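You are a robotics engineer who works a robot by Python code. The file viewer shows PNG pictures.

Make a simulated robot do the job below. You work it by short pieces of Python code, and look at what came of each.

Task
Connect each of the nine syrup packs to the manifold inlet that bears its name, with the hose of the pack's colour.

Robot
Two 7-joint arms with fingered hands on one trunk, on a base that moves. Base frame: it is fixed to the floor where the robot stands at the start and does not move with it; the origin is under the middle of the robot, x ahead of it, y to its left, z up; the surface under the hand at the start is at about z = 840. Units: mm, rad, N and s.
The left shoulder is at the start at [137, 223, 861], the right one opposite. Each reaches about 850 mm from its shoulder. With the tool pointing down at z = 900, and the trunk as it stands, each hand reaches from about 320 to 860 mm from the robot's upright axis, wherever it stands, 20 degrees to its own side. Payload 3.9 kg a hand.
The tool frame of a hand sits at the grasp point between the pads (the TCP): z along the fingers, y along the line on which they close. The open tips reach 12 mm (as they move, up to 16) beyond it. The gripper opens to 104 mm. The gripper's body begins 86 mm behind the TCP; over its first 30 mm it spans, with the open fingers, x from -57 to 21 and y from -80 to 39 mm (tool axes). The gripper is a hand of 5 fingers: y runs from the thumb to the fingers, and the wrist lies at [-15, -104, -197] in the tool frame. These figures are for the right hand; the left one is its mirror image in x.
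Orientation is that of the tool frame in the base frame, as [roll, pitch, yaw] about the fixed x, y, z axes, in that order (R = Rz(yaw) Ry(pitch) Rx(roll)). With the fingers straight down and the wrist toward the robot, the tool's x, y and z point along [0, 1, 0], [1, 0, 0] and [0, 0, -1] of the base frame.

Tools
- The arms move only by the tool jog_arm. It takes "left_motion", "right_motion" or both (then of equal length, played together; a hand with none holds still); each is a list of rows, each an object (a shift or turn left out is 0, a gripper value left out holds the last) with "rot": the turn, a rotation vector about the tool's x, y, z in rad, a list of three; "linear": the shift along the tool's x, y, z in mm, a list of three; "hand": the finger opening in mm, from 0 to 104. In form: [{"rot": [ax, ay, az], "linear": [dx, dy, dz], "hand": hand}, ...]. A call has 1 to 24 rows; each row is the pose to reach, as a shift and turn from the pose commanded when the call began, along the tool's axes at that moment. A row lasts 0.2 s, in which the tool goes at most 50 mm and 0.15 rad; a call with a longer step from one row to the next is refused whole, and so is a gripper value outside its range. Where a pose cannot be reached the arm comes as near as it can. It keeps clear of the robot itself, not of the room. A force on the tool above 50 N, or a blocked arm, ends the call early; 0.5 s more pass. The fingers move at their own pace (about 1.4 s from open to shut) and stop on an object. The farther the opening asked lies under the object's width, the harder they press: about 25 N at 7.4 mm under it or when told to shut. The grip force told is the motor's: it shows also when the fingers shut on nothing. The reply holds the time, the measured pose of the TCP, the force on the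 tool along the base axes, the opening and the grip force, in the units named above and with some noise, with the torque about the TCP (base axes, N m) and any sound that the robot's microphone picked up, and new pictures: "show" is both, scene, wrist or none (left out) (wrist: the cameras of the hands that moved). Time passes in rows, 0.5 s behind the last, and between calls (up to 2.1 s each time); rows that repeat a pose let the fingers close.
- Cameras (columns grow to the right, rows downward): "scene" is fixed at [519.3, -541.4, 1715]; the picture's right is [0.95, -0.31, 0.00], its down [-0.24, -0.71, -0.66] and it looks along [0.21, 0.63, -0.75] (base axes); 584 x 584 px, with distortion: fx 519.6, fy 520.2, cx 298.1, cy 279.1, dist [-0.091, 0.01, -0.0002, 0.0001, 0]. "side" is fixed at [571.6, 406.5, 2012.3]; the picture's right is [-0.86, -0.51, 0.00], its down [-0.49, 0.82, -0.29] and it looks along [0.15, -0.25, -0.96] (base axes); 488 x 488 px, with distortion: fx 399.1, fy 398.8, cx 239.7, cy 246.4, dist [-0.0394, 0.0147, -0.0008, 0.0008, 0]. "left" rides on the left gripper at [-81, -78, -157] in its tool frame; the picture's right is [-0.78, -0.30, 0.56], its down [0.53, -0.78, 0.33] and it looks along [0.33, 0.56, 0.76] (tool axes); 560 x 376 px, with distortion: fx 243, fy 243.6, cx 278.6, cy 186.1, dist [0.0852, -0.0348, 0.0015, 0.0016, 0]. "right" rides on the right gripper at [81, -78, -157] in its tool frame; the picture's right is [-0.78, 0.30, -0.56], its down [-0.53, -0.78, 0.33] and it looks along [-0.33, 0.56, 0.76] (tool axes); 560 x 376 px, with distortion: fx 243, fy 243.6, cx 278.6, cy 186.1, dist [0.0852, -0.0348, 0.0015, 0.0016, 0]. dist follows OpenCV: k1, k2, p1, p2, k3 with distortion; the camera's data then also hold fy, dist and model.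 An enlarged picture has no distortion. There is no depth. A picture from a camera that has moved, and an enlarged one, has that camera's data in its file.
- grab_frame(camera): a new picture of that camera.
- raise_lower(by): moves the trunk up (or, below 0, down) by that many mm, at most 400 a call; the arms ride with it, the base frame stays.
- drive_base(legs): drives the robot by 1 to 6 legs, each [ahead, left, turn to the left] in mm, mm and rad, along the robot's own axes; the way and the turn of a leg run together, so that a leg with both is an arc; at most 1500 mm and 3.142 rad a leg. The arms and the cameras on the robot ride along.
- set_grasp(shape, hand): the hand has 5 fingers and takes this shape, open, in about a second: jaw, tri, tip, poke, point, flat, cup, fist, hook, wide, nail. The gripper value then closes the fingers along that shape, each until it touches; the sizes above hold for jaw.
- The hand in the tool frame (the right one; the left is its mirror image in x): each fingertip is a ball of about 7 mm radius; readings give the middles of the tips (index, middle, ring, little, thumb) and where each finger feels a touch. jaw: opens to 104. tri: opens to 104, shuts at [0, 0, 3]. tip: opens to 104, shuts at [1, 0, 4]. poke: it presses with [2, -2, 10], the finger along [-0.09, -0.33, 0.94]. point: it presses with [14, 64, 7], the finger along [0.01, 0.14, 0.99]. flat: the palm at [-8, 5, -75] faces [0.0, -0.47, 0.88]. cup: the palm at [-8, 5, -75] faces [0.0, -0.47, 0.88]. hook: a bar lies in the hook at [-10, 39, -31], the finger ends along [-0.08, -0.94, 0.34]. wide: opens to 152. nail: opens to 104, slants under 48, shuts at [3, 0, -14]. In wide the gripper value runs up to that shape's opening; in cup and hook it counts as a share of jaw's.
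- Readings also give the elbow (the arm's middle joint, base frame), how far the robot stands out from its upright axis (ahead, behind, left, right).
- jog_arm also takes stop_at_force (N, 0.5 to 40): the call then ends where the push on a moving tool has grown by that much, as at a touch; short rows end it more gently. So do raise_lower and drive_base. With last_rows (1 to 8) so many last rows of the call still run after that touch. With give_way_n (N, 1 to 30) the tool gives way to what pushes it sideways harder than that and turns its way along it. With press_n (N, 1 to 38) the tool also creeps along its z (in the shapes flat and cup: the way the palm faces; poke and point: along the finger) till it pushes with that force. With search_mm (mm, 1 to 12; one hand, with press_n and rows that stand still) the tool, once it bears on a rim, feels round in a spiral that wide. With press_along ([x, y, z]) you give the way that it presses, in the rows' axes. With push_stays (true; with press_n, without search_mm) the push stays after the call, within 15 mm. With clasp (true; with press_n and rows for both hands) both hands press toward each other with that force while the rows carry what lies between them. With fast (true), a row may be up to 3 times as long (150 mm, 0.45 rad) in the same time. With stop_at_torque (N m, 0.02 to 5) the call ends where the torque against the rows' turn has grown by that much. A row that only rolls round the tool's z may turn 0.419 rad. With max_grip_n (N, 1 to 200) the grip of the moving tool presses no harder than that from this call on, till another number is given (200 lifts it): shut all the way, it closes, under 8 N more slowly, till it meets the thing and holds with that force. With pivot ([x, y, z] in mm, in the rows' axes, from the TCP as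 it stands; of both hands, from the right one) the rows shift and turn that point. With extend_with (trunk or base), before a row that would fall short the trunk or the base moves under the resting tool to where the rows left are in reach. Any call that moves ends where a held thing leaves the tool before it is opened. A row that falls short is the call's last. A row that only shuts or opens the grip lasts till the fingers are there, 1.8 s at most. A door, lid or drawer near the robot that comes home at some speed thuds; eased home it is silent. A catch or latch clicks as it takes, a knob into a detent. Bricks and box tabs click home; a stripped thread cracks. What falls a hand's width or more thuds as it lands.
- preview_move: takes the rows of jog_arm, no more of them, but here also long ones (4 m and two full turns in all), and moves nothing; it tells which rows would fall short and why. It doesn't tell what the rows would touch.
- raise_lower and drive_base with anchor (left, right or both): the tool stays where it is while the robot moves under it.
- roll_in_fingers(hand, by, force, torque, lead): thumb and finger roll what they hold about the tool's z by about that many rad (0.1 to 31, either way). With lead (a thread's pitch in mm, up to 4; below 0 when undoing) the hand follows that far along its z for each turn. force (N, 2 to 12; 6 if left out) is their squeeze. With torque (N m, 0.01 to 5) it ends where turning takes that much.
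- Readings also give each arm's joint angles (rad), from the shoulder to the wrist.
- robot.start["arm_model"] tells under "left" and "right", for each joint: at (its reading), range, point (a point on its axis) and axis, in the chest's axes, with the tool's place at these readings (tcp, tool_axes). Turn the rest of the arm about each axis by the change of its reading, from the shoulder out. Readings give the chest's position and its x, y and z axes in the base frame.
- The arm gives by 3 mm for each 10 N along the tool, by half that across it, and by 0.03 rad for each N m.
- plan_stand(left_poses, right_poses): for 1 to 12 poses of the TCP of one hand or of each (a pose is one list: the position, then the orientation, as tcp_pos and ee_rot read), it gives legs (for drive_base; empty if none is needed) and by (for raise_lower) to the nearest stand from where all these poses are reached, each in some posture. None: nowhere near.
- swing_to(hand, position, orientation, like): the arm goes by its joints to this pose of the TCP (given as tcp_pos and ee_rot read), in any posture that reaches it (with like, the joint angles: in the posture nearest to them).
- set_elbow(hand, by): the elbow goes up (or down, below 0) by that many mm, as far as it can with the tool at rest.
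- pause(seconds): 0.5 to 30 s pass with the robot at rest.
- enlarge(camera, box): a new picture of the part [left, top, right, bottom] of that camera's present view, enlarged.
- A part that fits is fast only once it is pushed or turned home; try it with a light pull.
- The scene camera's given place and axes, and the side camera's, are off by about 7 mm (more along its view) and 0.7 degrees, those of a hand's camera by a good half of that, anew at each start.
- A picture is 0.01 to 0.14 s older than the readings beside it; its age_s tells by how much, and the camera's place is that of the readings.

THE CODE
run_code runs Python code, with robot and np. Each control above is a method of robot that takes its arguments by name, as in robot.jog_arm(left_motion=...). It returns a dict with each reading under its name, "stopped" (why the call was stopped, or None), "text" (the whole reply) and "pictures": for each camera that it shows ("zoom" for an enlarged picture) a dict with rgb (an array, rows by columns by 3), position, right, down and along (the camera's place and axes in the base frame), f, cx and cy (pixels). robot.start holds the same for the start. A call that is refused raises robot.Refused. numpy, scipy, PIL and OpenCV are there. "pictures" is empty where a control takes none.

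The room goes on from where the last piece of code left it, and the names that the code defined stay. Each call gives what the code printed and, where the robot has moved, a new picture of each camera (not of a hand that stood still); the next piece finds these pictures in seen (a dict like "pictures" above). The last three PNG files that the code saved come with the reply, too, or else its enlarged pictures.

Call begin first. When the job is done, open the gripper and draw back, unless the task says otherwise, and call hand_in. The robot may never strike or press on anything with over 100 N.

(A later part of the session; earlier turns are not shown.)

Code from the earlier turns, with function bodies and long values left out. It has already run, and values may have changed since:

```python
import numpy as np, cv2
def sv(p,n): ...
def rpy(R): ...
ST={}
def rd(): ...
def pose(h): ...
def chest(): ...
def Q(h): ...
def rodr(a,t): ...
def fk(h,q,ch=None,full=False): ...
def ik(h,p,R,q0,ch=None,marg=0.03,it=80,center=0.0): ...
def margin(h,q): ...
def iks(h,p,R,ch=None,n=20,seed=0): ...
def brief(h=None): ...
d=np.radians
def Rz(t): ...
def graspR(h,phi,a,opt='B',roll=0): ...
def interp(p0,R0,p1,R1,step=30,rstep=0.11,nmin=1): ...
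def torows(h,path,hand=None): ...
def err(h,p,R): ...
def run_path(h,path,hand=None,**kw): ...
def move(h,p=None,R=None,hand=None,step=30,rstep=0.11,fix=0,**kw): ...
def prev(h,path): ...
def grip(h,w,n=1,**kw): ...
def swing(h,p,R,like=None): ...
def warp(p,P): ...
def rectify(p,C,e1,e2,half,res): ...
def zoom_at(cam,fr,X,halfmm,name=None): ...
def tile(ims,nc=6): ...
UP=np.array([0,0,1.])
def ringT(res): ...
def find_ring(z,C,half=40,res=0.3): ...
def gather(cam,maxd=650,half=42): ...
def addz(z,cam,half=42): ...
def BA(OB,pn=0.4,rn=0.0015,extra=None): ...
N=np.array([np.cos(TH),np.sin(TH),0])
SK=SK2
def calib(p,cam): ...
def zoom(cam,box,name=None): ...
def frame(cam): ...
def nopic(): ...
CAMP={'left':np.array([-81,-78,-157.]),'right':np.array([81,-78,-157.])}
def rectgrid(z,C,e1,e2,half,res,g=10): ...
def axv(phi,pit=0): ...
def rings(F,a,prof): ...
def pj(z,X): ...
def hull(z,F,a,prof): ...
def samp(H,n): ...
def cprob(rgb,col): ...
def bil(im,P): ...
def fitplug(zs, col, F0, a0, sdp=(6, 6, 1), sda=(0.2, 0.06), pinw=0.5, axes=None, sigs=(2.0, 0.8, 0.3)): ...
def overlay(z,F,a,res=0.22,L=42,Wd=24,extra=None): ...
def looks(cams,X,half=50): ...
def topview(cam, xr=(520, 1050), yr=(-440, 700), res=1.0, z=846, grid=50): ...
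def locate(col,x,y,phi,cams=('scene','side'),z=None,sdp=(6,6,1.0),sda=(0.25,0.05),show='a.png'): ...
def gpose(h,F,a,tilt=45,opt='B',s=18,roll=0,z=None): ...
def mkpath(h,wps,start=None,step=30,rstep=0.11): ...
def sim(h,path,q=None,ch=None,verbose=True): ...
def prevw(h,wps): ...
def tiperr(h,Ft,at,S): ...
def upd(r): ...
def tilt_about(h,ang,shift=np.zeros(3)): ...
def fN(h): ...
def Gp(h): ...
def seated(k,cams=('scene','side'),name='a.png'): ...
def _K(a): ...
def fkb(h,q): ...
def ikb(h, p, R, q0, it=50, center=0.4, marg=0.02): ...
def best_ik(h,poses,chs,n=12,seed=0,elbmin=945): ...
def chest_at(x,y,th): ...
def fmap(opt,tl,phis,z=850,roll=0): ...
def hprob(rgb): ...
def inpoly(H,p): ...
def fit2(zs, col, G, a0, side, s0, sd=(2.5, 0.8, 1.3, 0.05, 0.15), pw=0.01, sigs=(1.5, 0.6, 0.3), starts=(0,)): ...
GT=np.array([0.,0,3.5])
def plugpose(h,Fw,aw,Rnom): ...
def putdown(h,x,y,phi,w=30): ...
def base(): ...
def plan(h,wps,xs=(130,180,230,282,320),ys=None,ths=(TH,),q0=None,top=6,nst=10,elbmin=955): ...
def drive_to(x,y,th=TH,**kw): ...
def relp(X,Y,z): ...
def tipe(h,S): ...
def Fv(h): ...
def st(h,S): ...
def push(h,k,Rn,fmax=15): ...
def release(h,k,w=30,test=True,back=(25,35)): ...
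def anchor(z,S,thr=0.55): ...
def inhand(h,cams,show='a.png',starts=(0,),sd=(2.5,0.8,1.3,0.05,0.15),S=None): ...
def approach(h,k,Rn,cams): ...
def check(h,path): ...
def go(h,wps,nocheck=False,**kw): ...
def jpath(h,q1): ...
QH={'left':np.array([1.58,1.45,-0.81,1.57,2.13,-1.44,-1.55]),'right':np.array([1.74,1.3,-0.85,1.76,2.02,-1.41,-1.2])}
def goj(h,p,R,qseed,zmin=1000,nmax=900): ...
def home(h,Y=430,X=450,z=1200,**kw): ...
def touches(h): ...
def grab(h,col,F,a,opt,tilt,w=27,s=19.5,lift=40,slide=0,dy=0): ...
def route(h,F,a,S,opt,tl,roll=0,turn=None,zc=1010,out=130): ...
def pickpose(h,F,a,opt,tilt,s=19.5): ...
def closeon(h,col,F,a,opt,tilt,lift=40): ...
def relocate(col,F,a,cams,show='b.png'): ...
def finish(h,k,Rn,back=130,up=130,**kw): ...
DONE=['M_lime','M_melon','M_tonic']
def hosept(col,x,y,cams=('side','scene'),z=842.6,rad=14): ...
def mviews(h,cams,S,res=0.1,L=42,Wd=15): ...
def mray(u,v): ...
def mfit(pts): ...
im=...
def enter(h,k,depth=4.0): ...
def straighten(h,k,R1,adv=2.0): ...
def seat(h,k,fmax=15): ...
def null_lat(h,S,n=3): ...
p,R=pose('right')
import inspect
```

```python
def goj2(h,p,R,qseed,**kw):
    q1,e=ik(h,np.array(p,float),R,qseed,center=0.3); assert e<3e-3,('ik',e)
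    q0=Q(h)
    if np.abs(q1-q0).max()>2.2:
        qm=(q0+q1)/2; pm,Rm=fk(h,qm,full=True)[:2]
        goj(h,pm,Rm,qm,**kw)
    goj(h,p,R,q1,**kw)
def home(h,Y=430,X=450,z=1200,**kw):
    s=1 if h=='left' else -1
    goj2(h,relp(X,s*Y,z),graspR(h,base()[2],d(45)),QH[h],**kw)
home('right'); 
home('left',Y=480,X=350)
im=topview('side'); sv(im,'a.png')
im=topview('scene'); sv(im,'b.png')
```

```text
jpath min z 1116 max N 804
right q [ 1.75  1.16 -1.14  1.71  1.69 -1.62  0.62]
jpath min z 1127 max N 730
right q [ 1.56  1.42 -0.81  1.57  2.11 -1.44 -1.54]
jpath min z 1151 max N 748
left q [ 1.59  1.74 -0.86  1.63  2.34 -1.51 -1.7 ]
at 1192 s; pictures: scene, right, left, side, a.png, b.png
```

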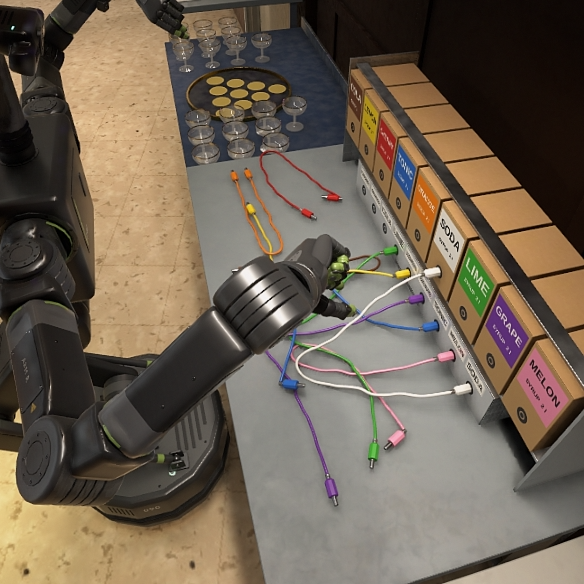

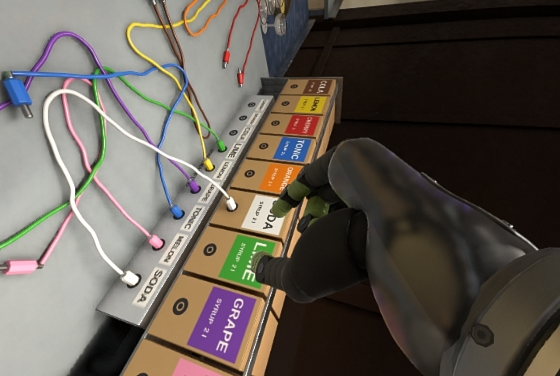

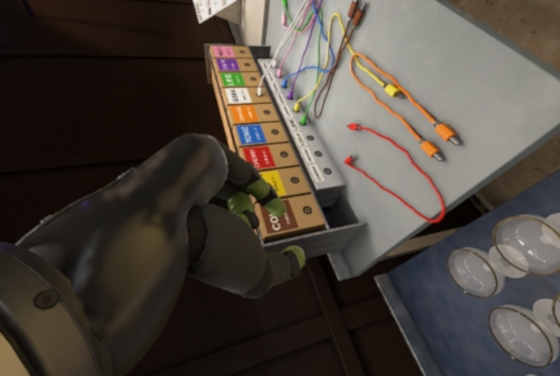

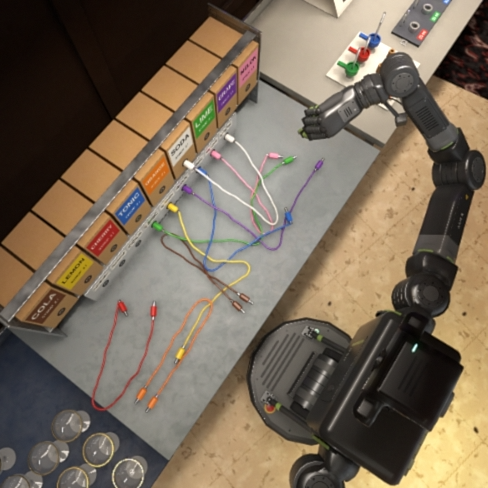

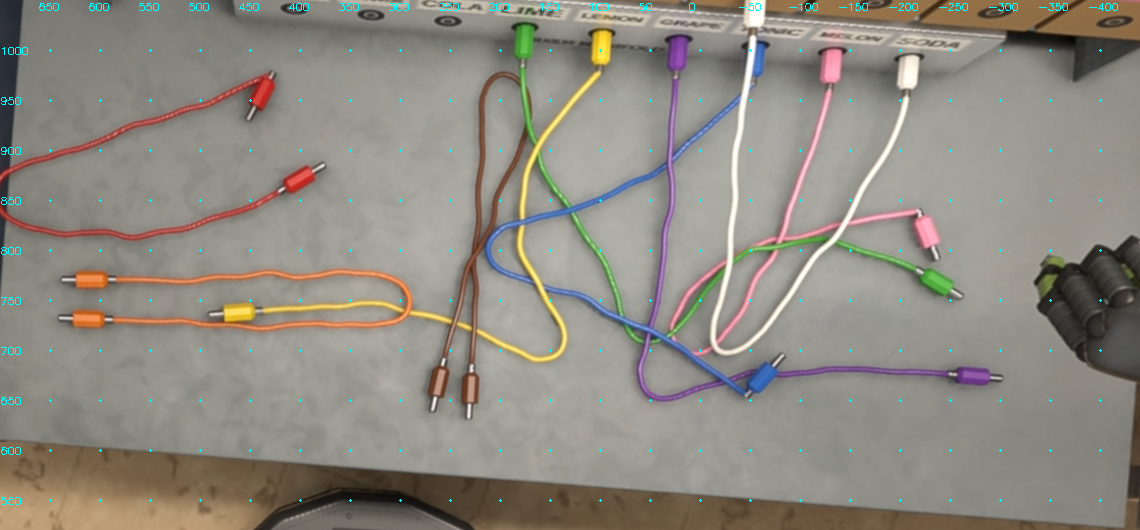

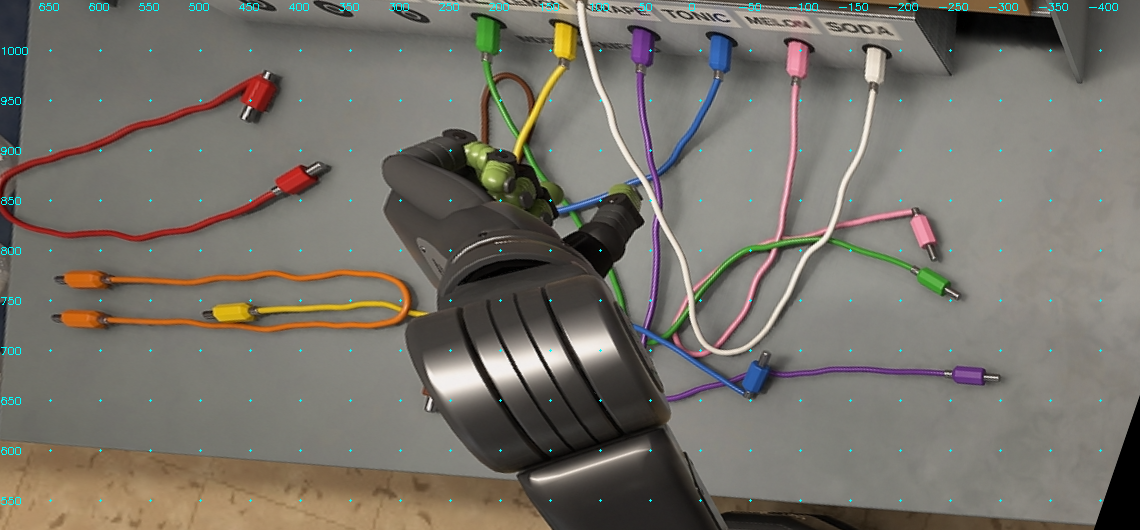

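```python
FL,aL,im1=locate('brown',668,262,166,show=None)
FR,aR,im2=locate('brown',662,230,175,show=None)
sv(tile(im1+im2,2),'a.png')
for h,F,a in (('right',FL,aL),('left',FL,aL),('right',FR,aR),('left',FR,aR)):
    w=route(h,F,a,SK['M_cola'],'A',34,25)
    print(h,[ (p.round(0).tolist(),np.round(rpy(R),2).tolist()) for p,R in w])
    plan(h,w,ys=np.arange(-150,601,50),top=3)
```

```text
brown F [654.005 265.189 847.146] C [669.542 261.37  847.256] phi 166.2 pit -0.4 [0.282 0.539]
brown F [646.661 231.621 847.613] C [662.634 230.767 847.998] phi 176.9 pit -1.4 [0.012 0.55 ]
right [([675.0, 260.0, 914.0], [3.14, -0.59, 2.9]), ([675.0, 260.0, 854.0], [3.14, -0.59, 2.9]), ([675.0, 260.0, 1010.0], [3.14, -0.59, 2.9]), ([722.0, 262.0, 1010.0], [-3.01, -0.59, 2.08]), ([770.0, 264.0, 1010.0], [-2.88, -0.58, 1.27]), ([818.0, 266.0, 1010.0], [-2.75, -0.56, 0.45]), ([865.0, 268.0, 1010.0], [-2.63, -0.53, -0.36]), ([995.0, 257.0, 882.0], [-2.63, -0.53, -0.36])]
[282.   550.    -0.08] m 0.24 [ 1.46  0.96 -1.46  1.36  2.32 -1.59 -0.83] -> [ 1.53  0.41 -1.54  0.91  1.   -1.24  2.49]
[320.   600.    -0.08] m 0.24 [ 1.54  1.11 -1.59  1.42  2.37 -1.61 -0.93] -> [ 1.52  0.61 -1.53  1.15  0.99 -1.26  2.52]
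[320.   550.    -0.08] m 0.19 [ 1.21  1.04 -1.12  1.54  2.2  -1.63 -0.71] -> [ 1.48  0.54 -1.45  1.18  0.91 -1.35  2.59]
[291.9  300.3   -0.05] m -0.02 [ 1.21  0.54 -1.11  1.62  1.93 -1.36 -0.22] -> [ 1.43 -0.12 -1.24  0.67  0.63 -1.47  2.67]
left [([675.0, 260.0, 914.0], [3.14, 0.59, -0.24]), ([675.0, 260.0, 854.0], [3.14, 0.59, -0.24]), ([675.0, 260.0, 1010.0], [3.14, 0.59, -0.24]), ([722.0, 263.0, 1010.0], [-3.01, 0.59, -0.91]), ([770.0, 265.0, 1010.0], [-2.88, 0.58, -1.59]), ([818.0, 268.0, 1010.0], [-2.75, 0.56, -2.26]), ([865.0, 270.0, 1010.0], [-2.63, 0.53, -2.94]), ([995.0, 260.0, 882.0], [-2.63, 0.53, -2.94])]
[320.   200.    -0.08] m 0.05 [ 1.56  0.66 -1.63  1.62 -0.79  1.38  2.44] -> [ 1.76  0.29 -1.97  1.24 -1.92  1.24 -0.18]
[320.   100.    -0.08] m 0.06 [ 1.63  0.89 -1.72  1.66 -0.75  1.48  2.27] -> [ 1.76  0.55 -1.94  1.38 -1.98  1.2  -0.28]
[320.   250.    -0.08] m 0.02 [ 1.74  0.5  -1.88  1.57 -0.6   1.22  2.36] -> [ 1.75  0.15 -1.97  1.12 -1.88  1.26 -0.17]
[291.9  300.3   -0.05] m -0.23 [ 1.51  0.31 -1.53  1.31 -0.85  1.42  2.5 ] -> [ 1.66 -0.13 -1.91  0.66 -1.84  1.24 -0.37]
right [([668.0, 230.0, 914.0], [3.14, -0.59, 3.09]), ([668.0, 230.0, 854.0], [3.14, -0.59, 3.09]), ([668.0, 230.0, 1010.0], [3.14, -0.59, 3.09]), ([708.0, 238.0, 1010.0], [-3.04, -0.59, 2.4]), ([747.0, 245.0, 1010.0], [-2.93, -0.58, 1.7]), ([786.0, 253.0, 1010.0], [-2.83, -0.57, 1.02]), ([826.0, 260.0, 1010.0], [-2.73, -0.55, 0.33]), ([865.0, 268.0, 1010.0], [-2.63, -0.53, -0.36]), ([995.0, 257.0, 882.0], [-2.63, -0.53, -0.36])]
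[320.   550.    -0.08] m 0.17 [ 1.42  1.03 -1.41  1.44  2.28 -1.73 -0.94] -> [ 1.51  0.54 -1.51  1.18  0.94 -1.32  2.61]
[282.   550.    -0.08] m 0.16 [ 1.57  0.91 -1.63  1.25  2.36 -1.72 -1.04] -> [ 1.54  0.41 -1.56  0.91  1.02 -1.23  2.5 ]
[282.   500.    -0.08] m 0.14 [ 1.5   0.87 -1.51  1.35  2.32 -1.66 -0.91] -> [ 1.52  0.32 -1.52  0.91  0.96 -1.29  2.57]
[291.9  300.3   -0.05] m -0.02 [ 1.17  0.51 -1.02  1.55  1.95 -1.58 -0.38] -> [ 1.43 -0.12 -1.24  0.67  0.63 -1.47  2.67]
left [([668.0, 230.0, 914.0], [3.14, 0.59, -0.05]), ([668.0, 230.0, 854.0], [3.14, 0.59, -0.05]), ([668.0, 230.0, 1010.0], [3.14, 0.59, -0.05]), ([708.0, 238.0, 1010.0], [-3.04, 0.59, -0.63]), ([747.0, 246.0, 1010.0], [-2.93, 0.58, -1.2]), ([786.0, 254.0, 1010.0], [-2.83, 0.57, -1.78]), ([826.0, 262.0, 1010.0], [-2.73, 0.55, -2.36]), ([865.0, 270.0, 1010.0], [-2.63, 0.53, -2.94]), ([995.0, 260.0, 882.0], [-2.63, 0.53, -2.94])]
[320.   100.    -0.08] m 0.08 [ 1.6   0.93 -1.69  1.76 -0.77  1.31  2.45] -> [ 1.75  0.55 -1.94  1.38 -1.99  1.2  -0.28]
[320.   200.    -0.08] m 0.04 [ 1.82  0.64 -1.98  1.72 -0.56  1.04  2.43] -> [ 1.76  0.29 -1.97  1.24 -1.92  1.24 -0.18]
[320.    50.    -0.08] m 0.07 [ 1.71  1.03 -1.83  1.74 -0.71  1.36  2.32] -> [ 1.74  0.66 -1.92  1.4  -2.01  1.17 -0.36]
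[291.9  300.3   -0.05] m -0.24 [ 1.49  0.33 -1.51  1.42 -0.92  1.24  2.7 ] -> [ 1.65 -0.13 -1.91  0.66 -1.85  1.25 -0.37]
at 1192 s; pictures: a.png
```

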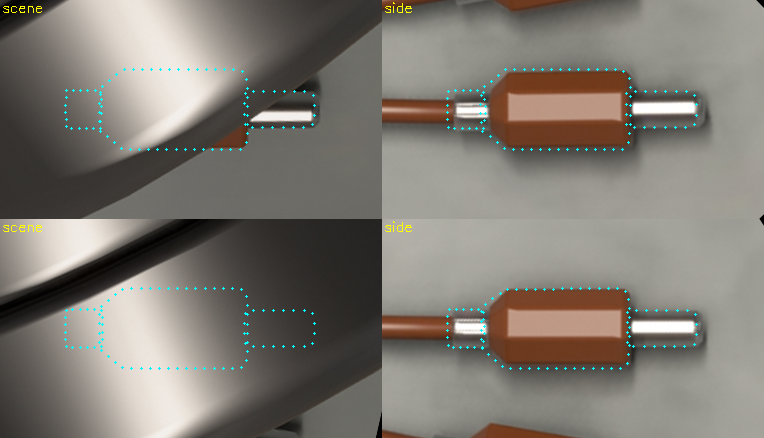

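```python
YS=np.arange(-150,751,50)
print('left A brown L'); plan('left',route('left',FL,aL,SK['M_cola'],'A',34,25,turn=166-360),ys=YS,top=3)
print('left A brown R'); plan('left',route('left',FR,aR,SK['M_cola'],'A',34,25,turn=177-360),ys=YS,top=3)
Fo1,ao1,im1=locate('orange',771,608,88,show=None)
Fo2,ao2,im2=locate('orange',731,612,88,show=None)
Fr1,ar1,im3=locate('red',872,400,-60,show=None)
Fr2,ar2,im4=locate('red',957,438,153,show=None)
sv(tile(im1+im2+im3+im4,4),'a.png')
for h,opt,tl,ro,tu in (('right','B',45,0,None),('right','A',34,25,None),('left','B',45,0,None),('left','A',34,25,88-360)):
    print('orange',h,opt); plan(h,route(h,Fo1,ao1,SK['M_orange'],opt,tl,ro,turn=tu),ys=YS,top=3)
for h,opt,tl,ro,tu in (('right','B',45,0,None),('left','B',45,0,None)):
    print('red',h,opt); plan(h,route(h,Fr1,ar1,SK['M_cherry'],opt,tl,ro,turn=tu),ys=YS,top=3)
```

```text
left A brown L
[282.    50.    -0.08] m 0.21 [ 1.54  0.9  -1.59  1.46  2.34 -1.68 -0.97] -> [ 1.52  0.59 -1.54  1.19  0.98 -1.28  2.58]
[230.   100.    -0.08] m 0.18 [ 1.56  0.67 -1.61  1.19  2.36 -1.7  -1.  ] -> [ 1.55  0.31 -1.57  0.75  1.05 -1.2   2.45]
[230.   150.    -0.08] m 0.17 [ 1.51  0.58 -1.5   1.18  2.3  -1.68 -0.9 ] -> [ 1.54  0.18 -1.56  0.66  1.02 -1.22  2.47]
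[291.9  300.3   -0.05] m 0.03 [ 1.05  0.08 -0.71  1.31  1.61 -1.92 -0.44] -> [ 1.44 -0.13 -1.29  0.66  0.68 -1.43  2.64]
left A brown R
[320.     0.    -0.08] m 0.28 [ 1.53  1.13 -1.6   1.7   2.35 -1.52 -0.85] -> [ 1.47  0.79 -1.48  1.41  0.94 -1.31  2.58]
[230.    50.    -0.08] m 0.27 [ 1.52  0.81 -1.54  1.31  2.34 -1.6  -0.87] -> [ 1.54  0.41 -1.56  0.8   1.06 -1.17  2.39]
[230.   100.    -0.08] m 0.25 [ 1.39  0.72 -1.33  1.32  2.22 -1.61 -0.73] -> [ 1.54  0.31 -1.54  0.75  1.02 -1.21  2.44]
[291.9  300.3   -0.05] m 0.03 [ 1.25  0.28 -1.15  1.42  1.92 -1.46 -0.32] -> [ 1.44 -0.13 -1.29  0.66  0.68 -1.43  2.64]
orange F [770.017 623.146 847.836] C [770.125 607.147 847.834] phi 90.4 pit 0.0 [0.598 0.713]
orange F [731.233 626.249 847.763] C [730.804 610.255 847.645] phi 88.5 pit 0.4 [0.559 0.682]
red F [877.263 388.727 847.951] C [869.267 402.579 847.49 ] phi -60.0 pit 1.7 [0.751 0.677]
red F [942.599 445.203 848.171] C [956.923 438.078 847.924] phi 153.6 pit 0.9 [0.805 0.502]
orange right B
[320.   550.    -0.08] m 0.42 [ 1.55  0.16 -1.61  1.04 -0.65  1.52  0.46] -> [ 1.52  0.64 -1.66  1.18 -1.1   0.48  1.51]
[320.   500.    -0.08] m 0.32 [ 1.55  0.02 -1.62  0.93 -0.64  1.5   0.47] -> [ 1.57  0.56 -1.75  1.22 -1.22  0.4   1.71]
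[320.   650.    -0.08] m 0.34 [ 1.56  0.39 -1.63  1.16 -0.65  1.61  0.38] -> [ 1.49  0.74 -1.59  1.02 -0.84  0.65  1.14]
[291.9  300.3   -0.05] m -0.27 [ 1.59 -0.38 -1.83  0.51 -0.42  1.32  0.46] -> [ 1.8  -0.03 -2.36  0.91 -0.4   0.14  1.57]
orange right A
[282.   750.    -0.08] m 0.51 [ 1.71  0.96 -1.84  1.98 -2.04  0.58 -1.75] -> [ 1.58  0.5  -1.65  0.67 -1.92  1.05 -0.96]
[282.   450.    -0.08] m 0.36 [ 1.74  0.08 -1.85  1.67 -2.34  0.84 -1.03] -> [ 1.63 -0.   -1.84  0.69 -1.91  1.24 -0.44]
[282.   700.    -0.08] m 0.42 [ 1.63  0.85 -1.74  1.99  0.96 -0.68  1.56] -> [ 1.54  0.47 -1.54  0.78  1.07 -1.14  2.31]
[291.9  300.3   -0.05] m -0.24 [ 1.41 -0.31 -1.5   1.22  0.64 -1.08  1.81] -> [ 1.54 -0.38 -1.57  0.29  0.97 -1.31  2.68]
orange left B
[282.     0.    -0.08] m 0.62 [ 1.68  1.56 -1.81  1.79  0.54 -1.05  0.42] -> [ 1.34  0.8  -1.22  0.73  2.24 -1.   -2.26]
[282.   100.    -0.08] m 0.41 [ 1.57  1.44 -1.7   2.    0.49 -1.34  0.6 ] -> [ 1.33  0.76 -1.27  0.99  2.08 -0.79 -1.98]
[320.   -50.    -0.08] m 0.52 [ 1.62  1.7  -1.75  1.77  0.57 -0.92  0.32] -> [ 1.31  0.96 -1.25  0.85  2.32 -1.01 -2.31]
[291.9  300.3   -0.05] m 0.21 [ 1.81  0.85 -1.99  2.12  0.67 -1.77  1.09] -> [ 1.49  0.44 -1.59  1.09  1.82 -0.49 -1.44]
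orange left A
[320.   300.    -0.08] m -0.02 [ 1.96  0.52 -2.3   1.38  2.07 -1.93 -2.21] -> [ 1.36  0.22 -1.25  1.15  0.67 -1.58  2.72]
[282.   300.    -0.08] m -0.09 [ 1.9   0.43 -2.31  1.15  2.05 -1.97 -2.34] -> [ 1.45  0.14 -1.35  0.89  0.78 -1.43  2.64]
[291.9  300.3   -0.05] m -0.09 [ 1.91  0.41 -2.31  1.17  2.06 -1.97 -2.33] -> [ 1.44  0.11 -1.34  0.91  0.75 -1.45  2.65]
red right B
[282.   450.    -0.08] m 0.45 [ 1.56  0.12 -1.66  1.51  0.52 -1.5   0.62] -> [ 1.45  0.18 -1.49  0.86  1.62 -0.52 -1.3 ]
[282.   500.    -0.08] m 0.53 [ 1.7   0.24 -1.83  1.62  0.62 -1.39  0.72] -> [ 1.46  0.29 -1.5   0.91  1.74 -0.53 -1.42]
[282.   550.    -0.08] m 0.49 [ 1.5   0.41 -1.58  1.71  0.46 -1.45  0.52] -> [ 1.41  0.37 -1.39  0.92  1.75 -0.6  -1.55]
[291.9  300.3   -0.05] m -0.13 [ 1.42 -0.31 -1.48  1.06  0.33 -1.56  0.5 ] -> [ 1.44 -0.16 -1.46  0.59  1.39 -0.51 -1.09]
red left B
[291.9  300.3   -0.05] m 0.54 [ 1.53  0.64 -1.56  1.05 -0.65  1.38  0.55] -> [ 1.49  0.57 -1.59  1.08 -1.09  0.54  1.44]
[320.   300.    -0.08] m 0.47 [ 1.16  0.69 -0.9   1.27 -1.09  1.53  0.81] -> [ 1.32  0.69 -1.31  1.3  -1.48  0.62  1.69]
[282.   250.    -0.08] m 0.46 [ 1.62  0.72 -1.77  0.98 -0.48  1.44  0.41] -> [ 1.49  0.67 -1.6   1.04 -0.92  0.59  1.25]
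at 1192 s; pictures: a.png
```

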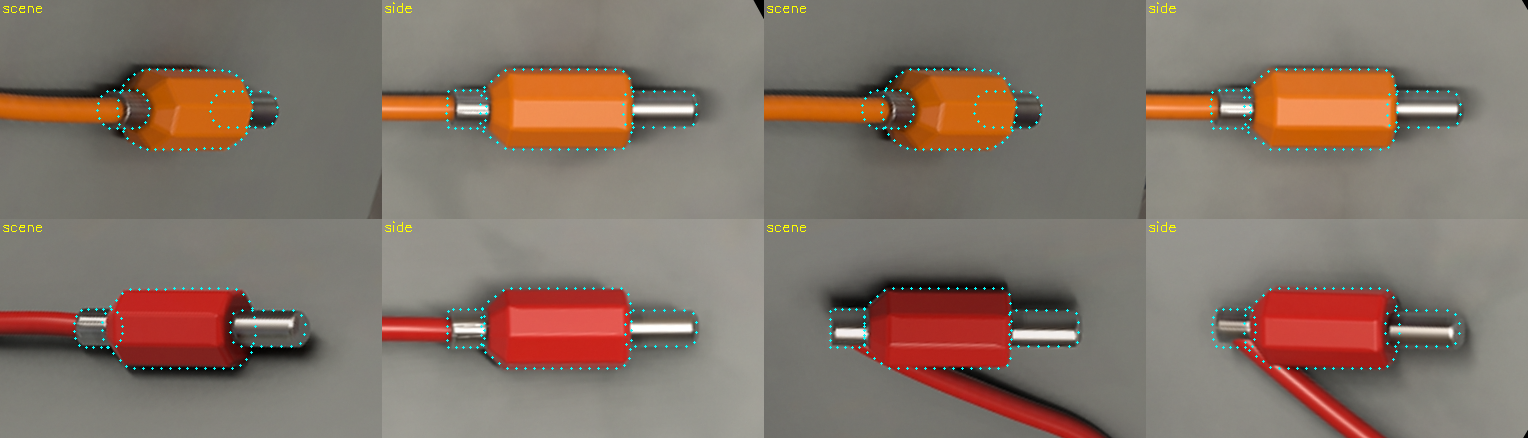

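```python
def revpose(h,G,phi,tilt,z=850.7):
    R=graspR(h,d(phi-180),d(tilt),'B'); return np.r_[G[:2],z]-R@GT,R
G0=Fr2-ar2*9
def redroute(h,tilt,G1,ph1):
    p0,R0=revpose(h,G0,153.6,tilt); w=[(p0+UP*60,R0),(p0,R0),(p0+UP*25,R0)]
    for t in (0.33,0.66,1.0):
        G=G0+(np.r_[G1,848]-G0)*t+np.array([-25,0,0])*np.sin(np.pi*t)
        p,R=revpose(h,G,153.6+(ph1-153.6)*t,tilt); w.append((p+UP*25,R))
    w.append((p,R)); return w
for tl in (25,15):
    w=redroute('left',tl,(925,375),290)
    print(tl,[(round(float((p+R@CAMP['left'])@N)),round(float((p+R@np.array([15,-104,-197]))@N))) for p,R in w])
    plan('left',w,ys=np.arange(-50,451,50),top=4)
print(Q('left'))
```

```text
25 [(811, 886), (811, 886), (811, 886), (724, 778), (753, 755), (880, 827), (880, 827)]
[291.9  300.3   -0.05] m 0.35 [ 1.53  0.47 -1.35  0.73  2.11 -1.35 -1.95] -> [ 1.53  0.05 -1.67  0.93  0.8  -1.61  1.18]
[282.   300.    -0.08] m 0.35 [ 1.51  0.48 -1.3   0.69  2.07 -1.38 -1.97] -> [ 1.52  0.08 -1.64  0.91  0.78 -1.61  1.16]
[282.   250.    -0.08] m 0.35 [ 1.52  0.53 -1.3   0.62  2.09 -1.45 -2.06] -> [ 1.51  0.23 -1.63  1.06  0.76 -1.61  1.16]
[282.   200.    -0.08] m 0.31 [ 1.51  0.53 -1.19  0.47  2.   -1.57 -2.17] -> [ 1.47  0.36 -1.54  1.16  0.68 -1.62  1.1 ]
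15 [(831, 917), (831, 917), (831, 917), (744, 809), (761, 767), (871, 813), (871, 813)]
[320.   200.    -0.08] m 0.41 [ 1.56  0.6  -1.4   0.64  2.12 -1.6  -1.99] -> [ 1.54  0.55 -1.65  1.48  0.81 -1.55  1.35]
[320.   250.    -0.08] m 0.35 [ 1.49  0.55 -1.21  0.74  1.96 -1.57 -1.86] -> [ 1.51  0.42 -1.61  1.41  0.79 -1.6   1.37]
[320.   300.    -0.08] m 0.31 [ 1.45  0.48 -1.1   0.79  1.85 -1.55 -1.76] -> [ 1.5   0.28 -1.59  1.31  0.78 -1.64  1.38]
[320.   400.    -0.08] m 0.33 [ 1.45  0.29 -1.08  0.76  1.77 -1.47 -1.63] -> [ 1.51 -0.03 -1.6   1.    0.8  -1.63  1.38]
[291.9  300.3   -0.05] m -0.03 [ 1.6   0.17 -1.35  0.15  2.04 -1.63 -2.08] -> [ 1.55  0.18 -1.66  1.11  0.85 -1.52  1.32]
[ 1.587  1.744 -0.864  1.634  2.337 -1.511 -1.698]
at 1192 s; pictures: none, as the robot has not moved
```

```python
for ph1 in (290,300,310):
    w=redroute('left',25,(922,372),ph1)
    plan('left',w,xs=(base()[0],),ys=(base()[1],),ths=(base()[2],),top=1)
    a=axv(d(ph1)); F=np.array([922,372,848])+a*9
    p,R=pickpose('left',F,a,'B',45); print(ph1,'cam N',round((p+R@CAMP['left'])@N),'wrist N',round((p+R@np.array([15,-104,-197]))@N))
    plan('left',route('left',F,a,SK['M_cherry'],'B',45),xs=(base()[0],),ys=(base()[1],),ths=(base()[2],),top=1)
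w=redroute('left',25,(922,372),300)
p0,R0=w[1]
goj('left',p0+UP*200-N*60,R0,np.array([1.53,0.47,-1.35,0.73,2.11,-1.35,-1.95]))
grip('left',22)
go('left',[(p0+UP*45,R0)],stop_at_force=5,fix=1)
Fr2,ar2=relocate('red',Fr2,ar2,('left','scene','side'))
```

```text
[291.9  300.3   -0.05] m 0.28 [ 1.42  0.43 -1.02  0.73  1.81 -1.46 -1.91] -> [ 1.45  0.05 -1.51  0.94  0.64 -1.68  1.13]
290 cam N 886 wrist N 926
[291.9  300.3   -0.05] m -0.09 [ 1.56  0.11 -1.8   0.06 -0.44  1.89  0.18] -> [ 1.53  0.57 -1.67  1.08 -1.    0.5   1.4 ]
[291.9  300.3   -0.05] m 0.24 [ 1.42  0.43 -1.02  0.73  1.81 -1.46 -1.91] -> [ 1.47 -0.05 -1.52  0.75  0.69 -1.71  1.2 ]
300 cam N 851 wrist N 895
[291.9  300.3   -0.05] m 0.28 [ 1.38  0.34 -0.96  0.62  1.98 -1.66 -2.58] -> [ 1.28  0.53 -1.16  1.08  1.66 -0.72 -1.61]
[291.9  300.3   -0.05] m 0.15 [ 1.42  0.43 -1.02  0.73  1.81 -1.46 -1.91] -> [ 1.48 -0.18 -1.53  0.45  0.71 -1.71  1.23]
310 cam N 818 wrist N 865
[291.9  300.3   -0.05] m 0.48 [ 1.23  0.42 -0.79  0.92 -1.3   1.52  0.82] -> [ 1.28  0.53 -1.16  1.08 -1.48  0.73  1.53]
jpath min z 1054 max N 852
left q [ 1.55  0.65 -1.1   1.13  1.96 -1.49 -1.61]
red moved [-0.5  0.3 -0. ] C [956.5 438.4 847.9] phi 152.2 pit 0.2 [-0.14 -0.14  0.  ]
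at 1205 s; pictures: scene, left, side, b.png
```

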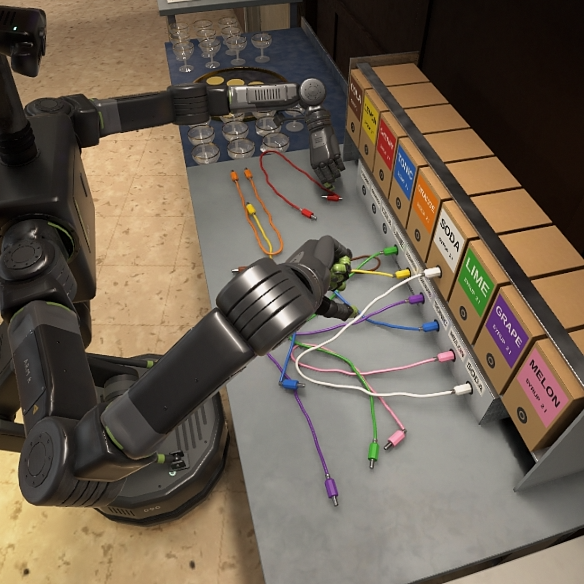

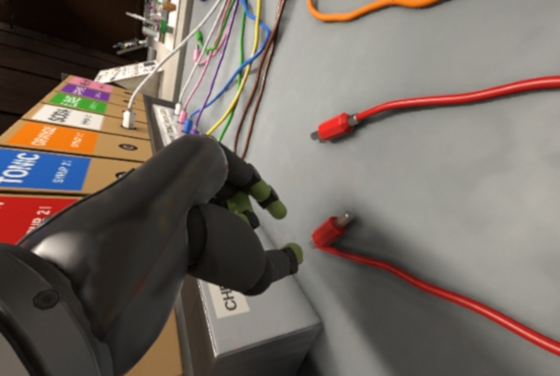

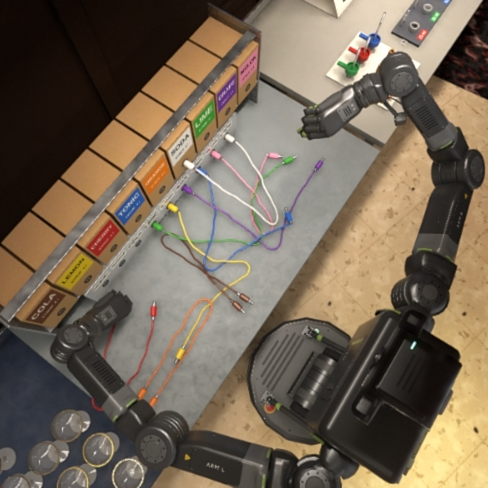

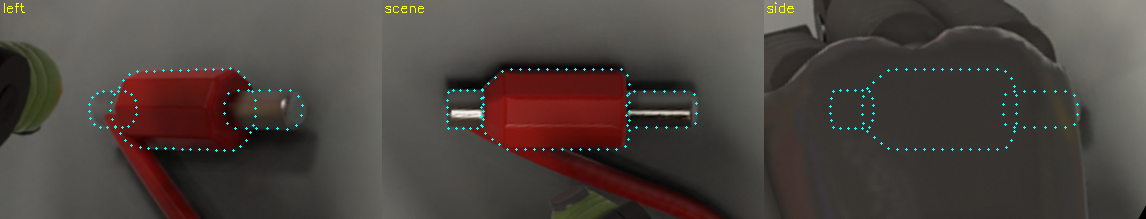

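```python
h='left'; ph0=153.0; ar2=axv(d(ph0)); G0=Fr2-ar2*7.5
p0,R0=revpose(h,G0,ph0,25)
off=R0[:,1]*1.0
move(h,p0+UP*25+off,R0,fix=2,stop_at_force=5)
r=move(h,p0+UP*2.5+off,R0,step=4,stop_at_force=4); print(r['stopped'],touches(h))
if not r['stopped']:
    r=move(h,p0,R0,stop_at_force=4,fix=1); print('at grasp',(pose(h)[0]-p0).round(1),ST[h+'_wrist_force'],touches(h))
    Fr2,ar2=relocate('red',Fr2,ar2,('left','scene'))
brief(h)
```

```text
None []
at grasp [-0.1 -0.3 -0.4] [-0.1, -2.1, 8.0] []
red moved [ 2.2  1.3 -1.5] C [958.7 439.8 846.5] phi 152.2 pit 0.1 [-0.15 -0.17]
left p [947.6, 442.8, 853.5] rot [-3.141, -0.437, -0.473] F [-0.1, -2.1, 8.0] w 22.2 g 0.0 q [1.328, 0.398, -1.138, 0.6, 1.915, -1.358, -2.091] elb [633.2, 612.5, 1067.8]
at 1211 s; pictures: scene, left, side, b.png
```

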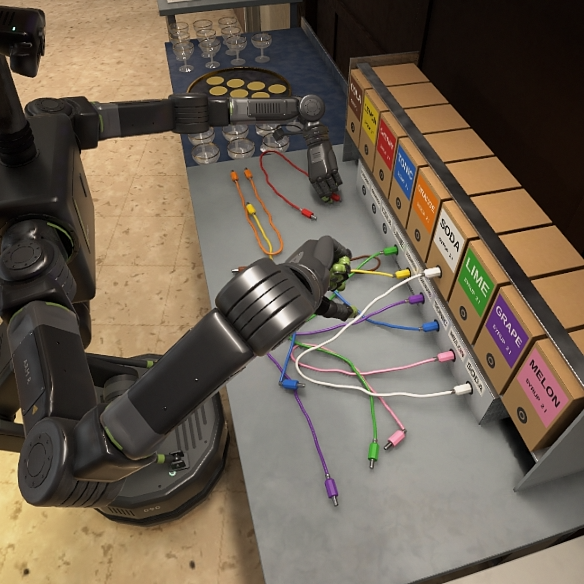

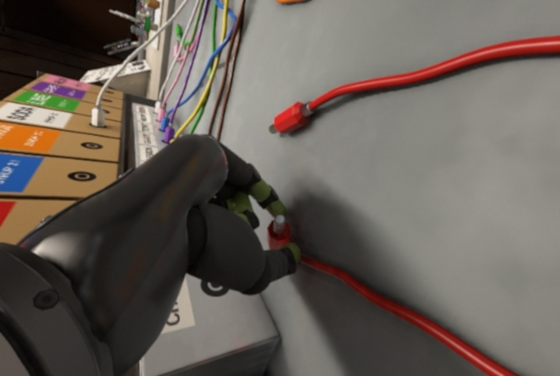

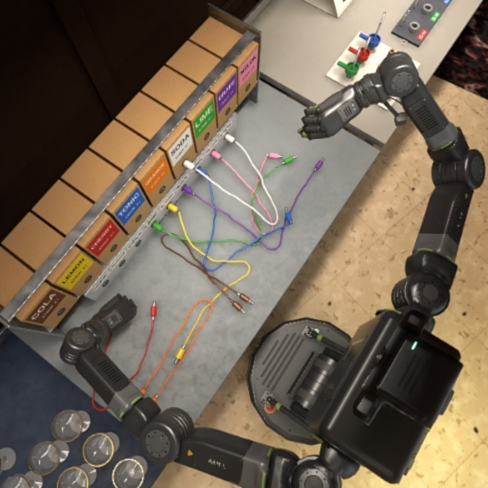

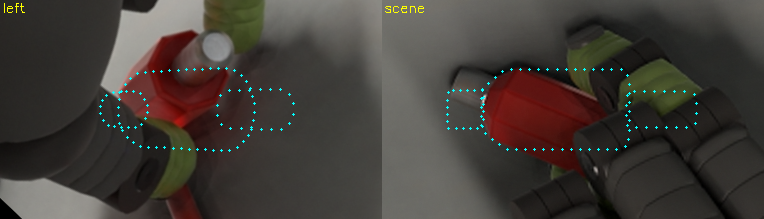

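```python
p,R=pose(h); move(h,p+UP*2.5,R); rd(); brief(h); print(touches(h))
zs=looks(('left','scene'),Fr2-ar2*14,45)
for ph in (130,):
    F2,a2,sc=fit2(zs,'red',np.array([960,441,848.]),axv(d(ph)),np.cross(UP,axv(d(ph))),16,sd=(4,4,2,0.2,0.15),pw=0.004)
    print((F2-16*a2).round(1),np.degrees(np.arctan2(a2[1],a2[0])),np.degrees(np.arcsin(a2[2])),sc)
sv(tile([overlay(z_,F2,a2) for z_ in zs],4),'a.png')
sv(tile([z['rgb'] for z in zs],2),'b.png')
```

```text
left p [945.9, 443.0, 855.5] rot [-3.139, -0.436, -0.477] F [1.5, -0.9, 3.1] w 21.8 g 0.0 q [1.33, 0.405, -1.136, 0.616, 1.913, -1.36, -2.082] elb [635.0, 615.8, 1063.8]
[]
[957.7 444.3 847.9] 132.36093054950734 5.792374463116716 [-0.214 -0.072]
at 1212 s; pictures: scene, side, a.png, b.png
```

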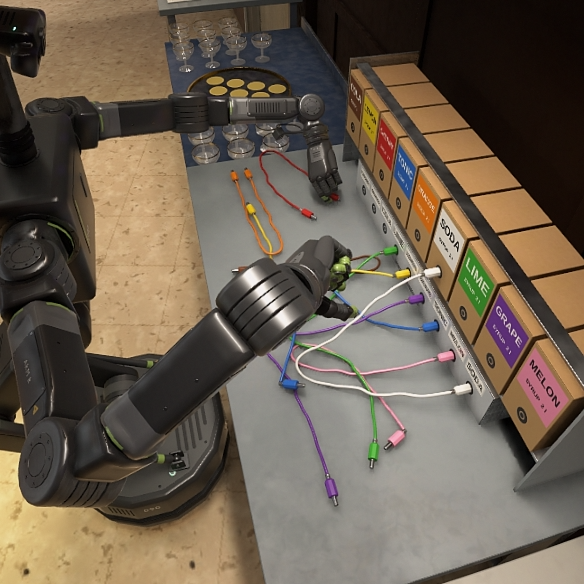

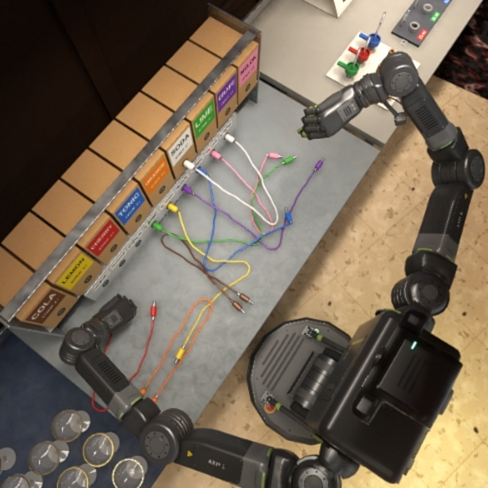

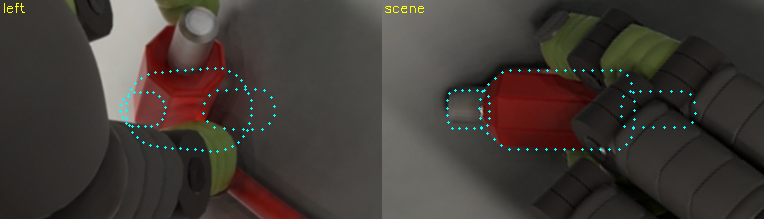

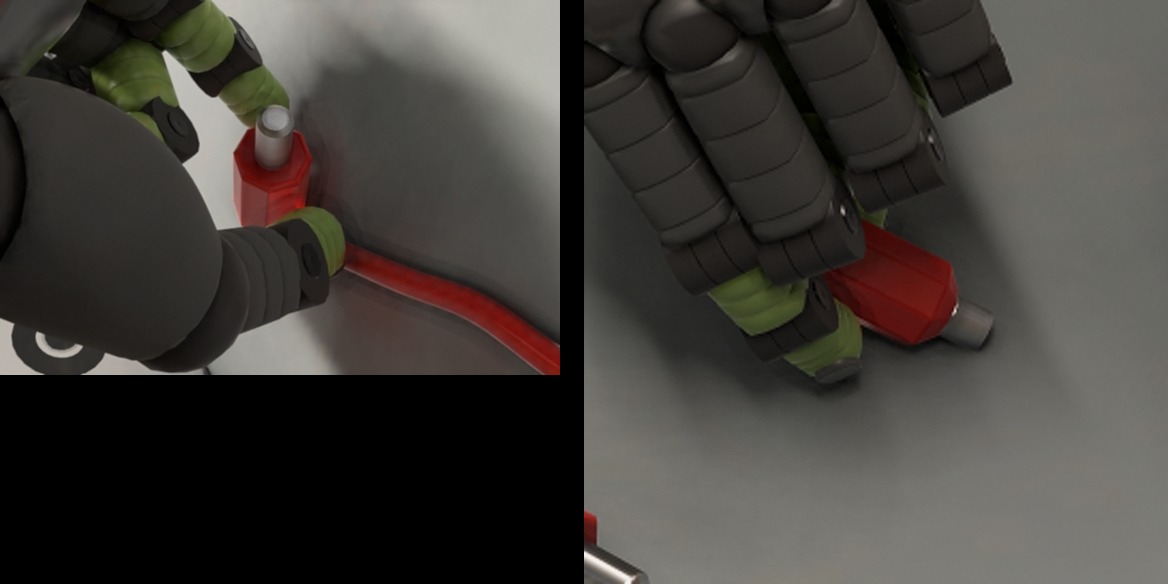

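```python
best=None
for ph,pt in ((153,20),(160,30),(150,35),(165,20)):
    a0=axv(d(ph),d(pt))
    F2,a2,sc=fit2(zs,'red',np.array([957,438,851.]),a0,np.cross(UP,axv(d(ph))),16,sd=(4,4,3,0.2,0.2),pw=0.004)
    print((F2-16*a2).round(1),np.degrees(np.arctan2(a2[1],a2[0])),np.degrees(np.arcsin(a2[2])),sc)
    if best is None or sc.sum()>best[2].sum(): best=(F2,a2,sc)
F2,a2,sc=best
sv(tile([overlay(z_,F2,a2) for z_ in zs],4),'a.png'); p,R=pose(h); print(p+R@GT, GT)
```

```text
[957.3 441.8 848.3] 170.18019086047133 25.636866992192992 [-0.04  -0.141]
[958.5 440.8 847.2] 176.05610501961638 23.375713552222187 [-0.02  -0.136]
[960.8 445.3 847. ] 154.82934430586099 60.408974196033405 [-0.212 -0.178]
[957.2 441.7 848.2] 172.45155749075533 24.852758362868062 [-0.03  -0.143]
[947.217 442.329 852.327] [0.  0.  3.5]
at 1212 s; pictures: a.png
```

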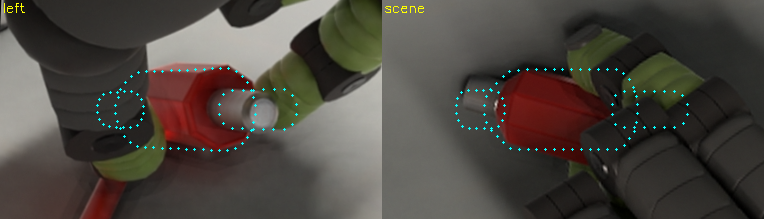

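```python
grip(h,0,3); print(ST[h+'_gripper_width'],ST[h+'_grasp_force'],ST[h+'_wrist_force'],touches(h))
p,R=pose(h); move(h,p+UP*22,R,step=6,stop_at_force=5); print(ST[h+'_gripper_width'],ST[h+'_grasp_force'],ST[h+'_wrist_force'],touches(h))
p,R=pose(h); zs=looks(('left','scene'),p+R@GT,45); sv(tile([z['rgb'] for z in zs],2),'b.png')
```

```text
4.6 24.9 [0.2, 0.5, 0.4] []
0.2 24.9 [-0.3, 0.0, -0.7] []
at 1215 s; pictures: scene, left, side, b.png
```

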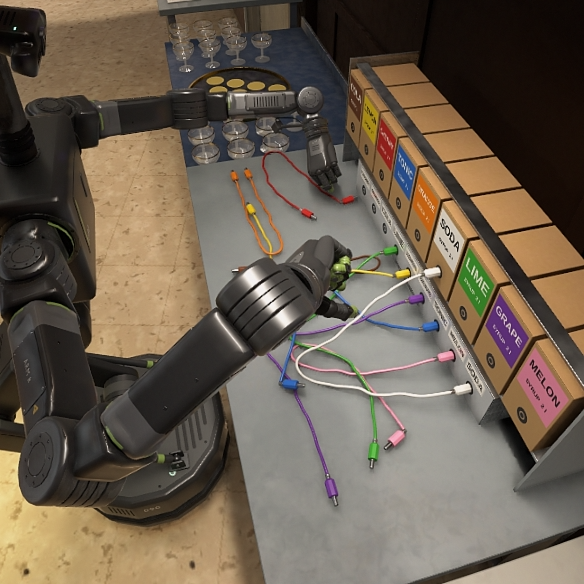

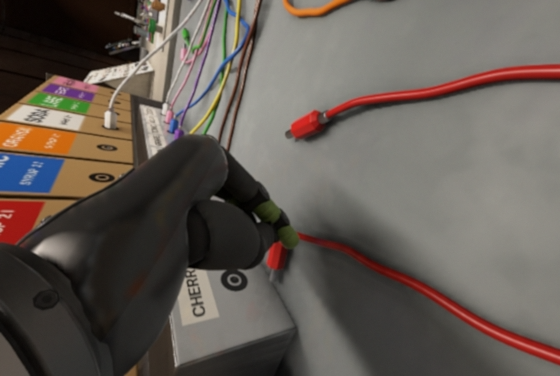

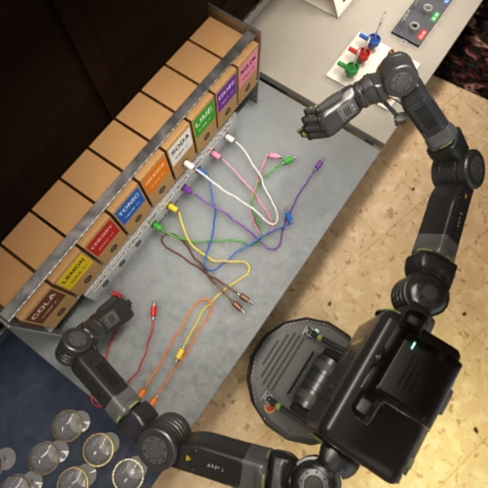

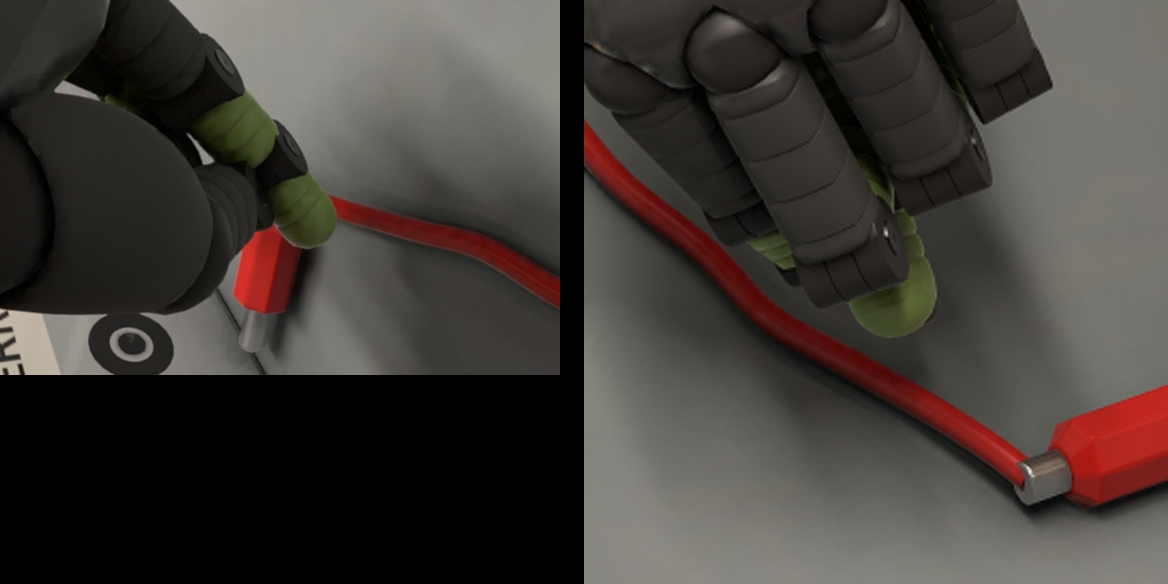

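```python
grip(h,26); p,R=pose(h)
go(h,[(p+UP*90-N*110,R)],stop_at_force=5)
sv(topview('scene',(780,1060),(300,720),0.5),'b.png')
Fr2,ar2,ims=locate('red',992,420,10,cams=('scene','side','left'),sdp=(10,10,1),sda=(0.4,0.05))
```

```text
SHORT left [4.335 0.   ]
red F [1003.752  420.272  847.538] C [987.96  417.702 847.551] phi 9.2 pit -0.0 [0.649 0.624 0.524]
at 1222 s; pictures: scene, left, side, b.png, a.png
```

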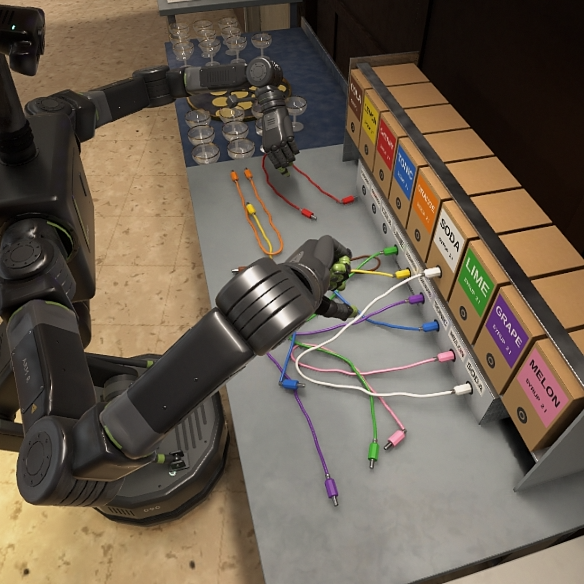

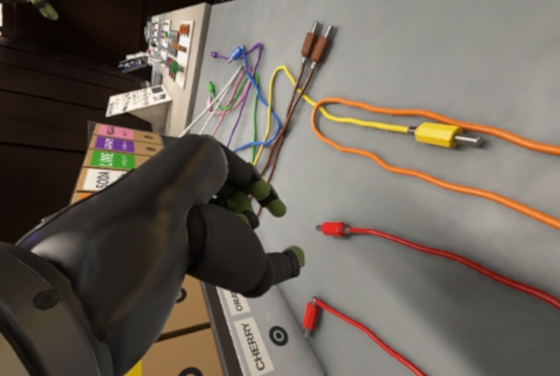

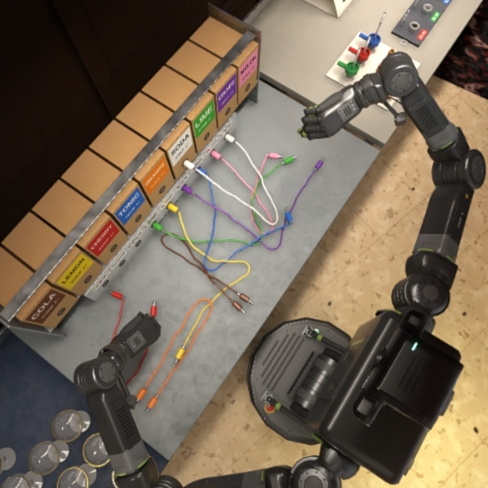

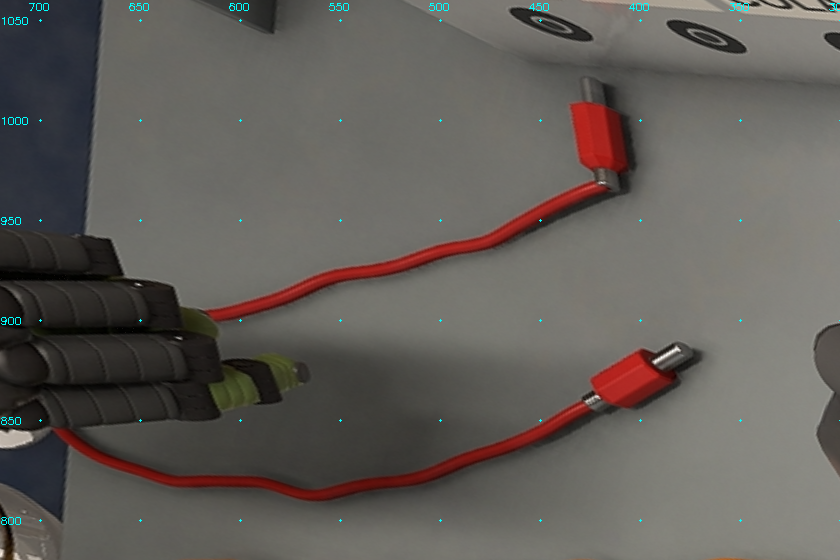

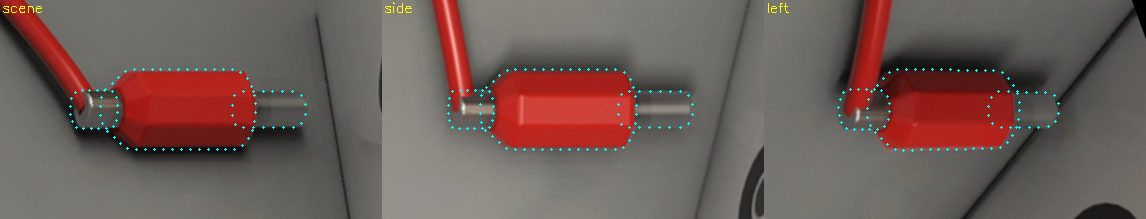

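```python
w=route('left',Fr2,ar2,SK['M_cherry'],'B',45,zc=900,out=60)
plan('left',w,xs=(base()[0],),ys=(base()[1],),ths=(base()[2],),top=1,q0=Q('left'))
pg,Rg=pickpose('left',Fr2,ar2,'B',45,19)
print('cam N',(pg+Rg@CAMP['left'])@N, (pg+Rg@CAMP['left'])[2])
go('left',[(pg+UP*60-N*40,Rg),(pg+UP*40,Rg)],stop_at_force=5,fix=1)
Fr2,ar2=relocate('red',Fr2,ar2,('left','scene'))
brief('left')
```

```text
[291.9  300.3   -0.05] m 0.62 [ 1.32  0.64 -1.23  1.39  1.18 -0.69 -0.89] -> [ 1.28  0.53 -1.16  1.08  1.66 -0.72 -1.61]
cam N 764.6307182135396 906.5149891043304
red moved [ 0.2 -0.   0.8] C [988.2 417.7 848.3] phi 8.7 pit -1.0 [-0.18 -0.04]
left p [983.4, 416.6, 893.7] rot [3.133, -0.788, 0.169] F [-0.4, 0.9, 0.6] w 24.6 g 0.1 q [1.223, 0.63, -1.227, 1.34, 1.159, -0.611, -0.939] elb [597.8, 686.3, 1043.7]
at 1231 s; pictures: scene, left, side, b.png
```

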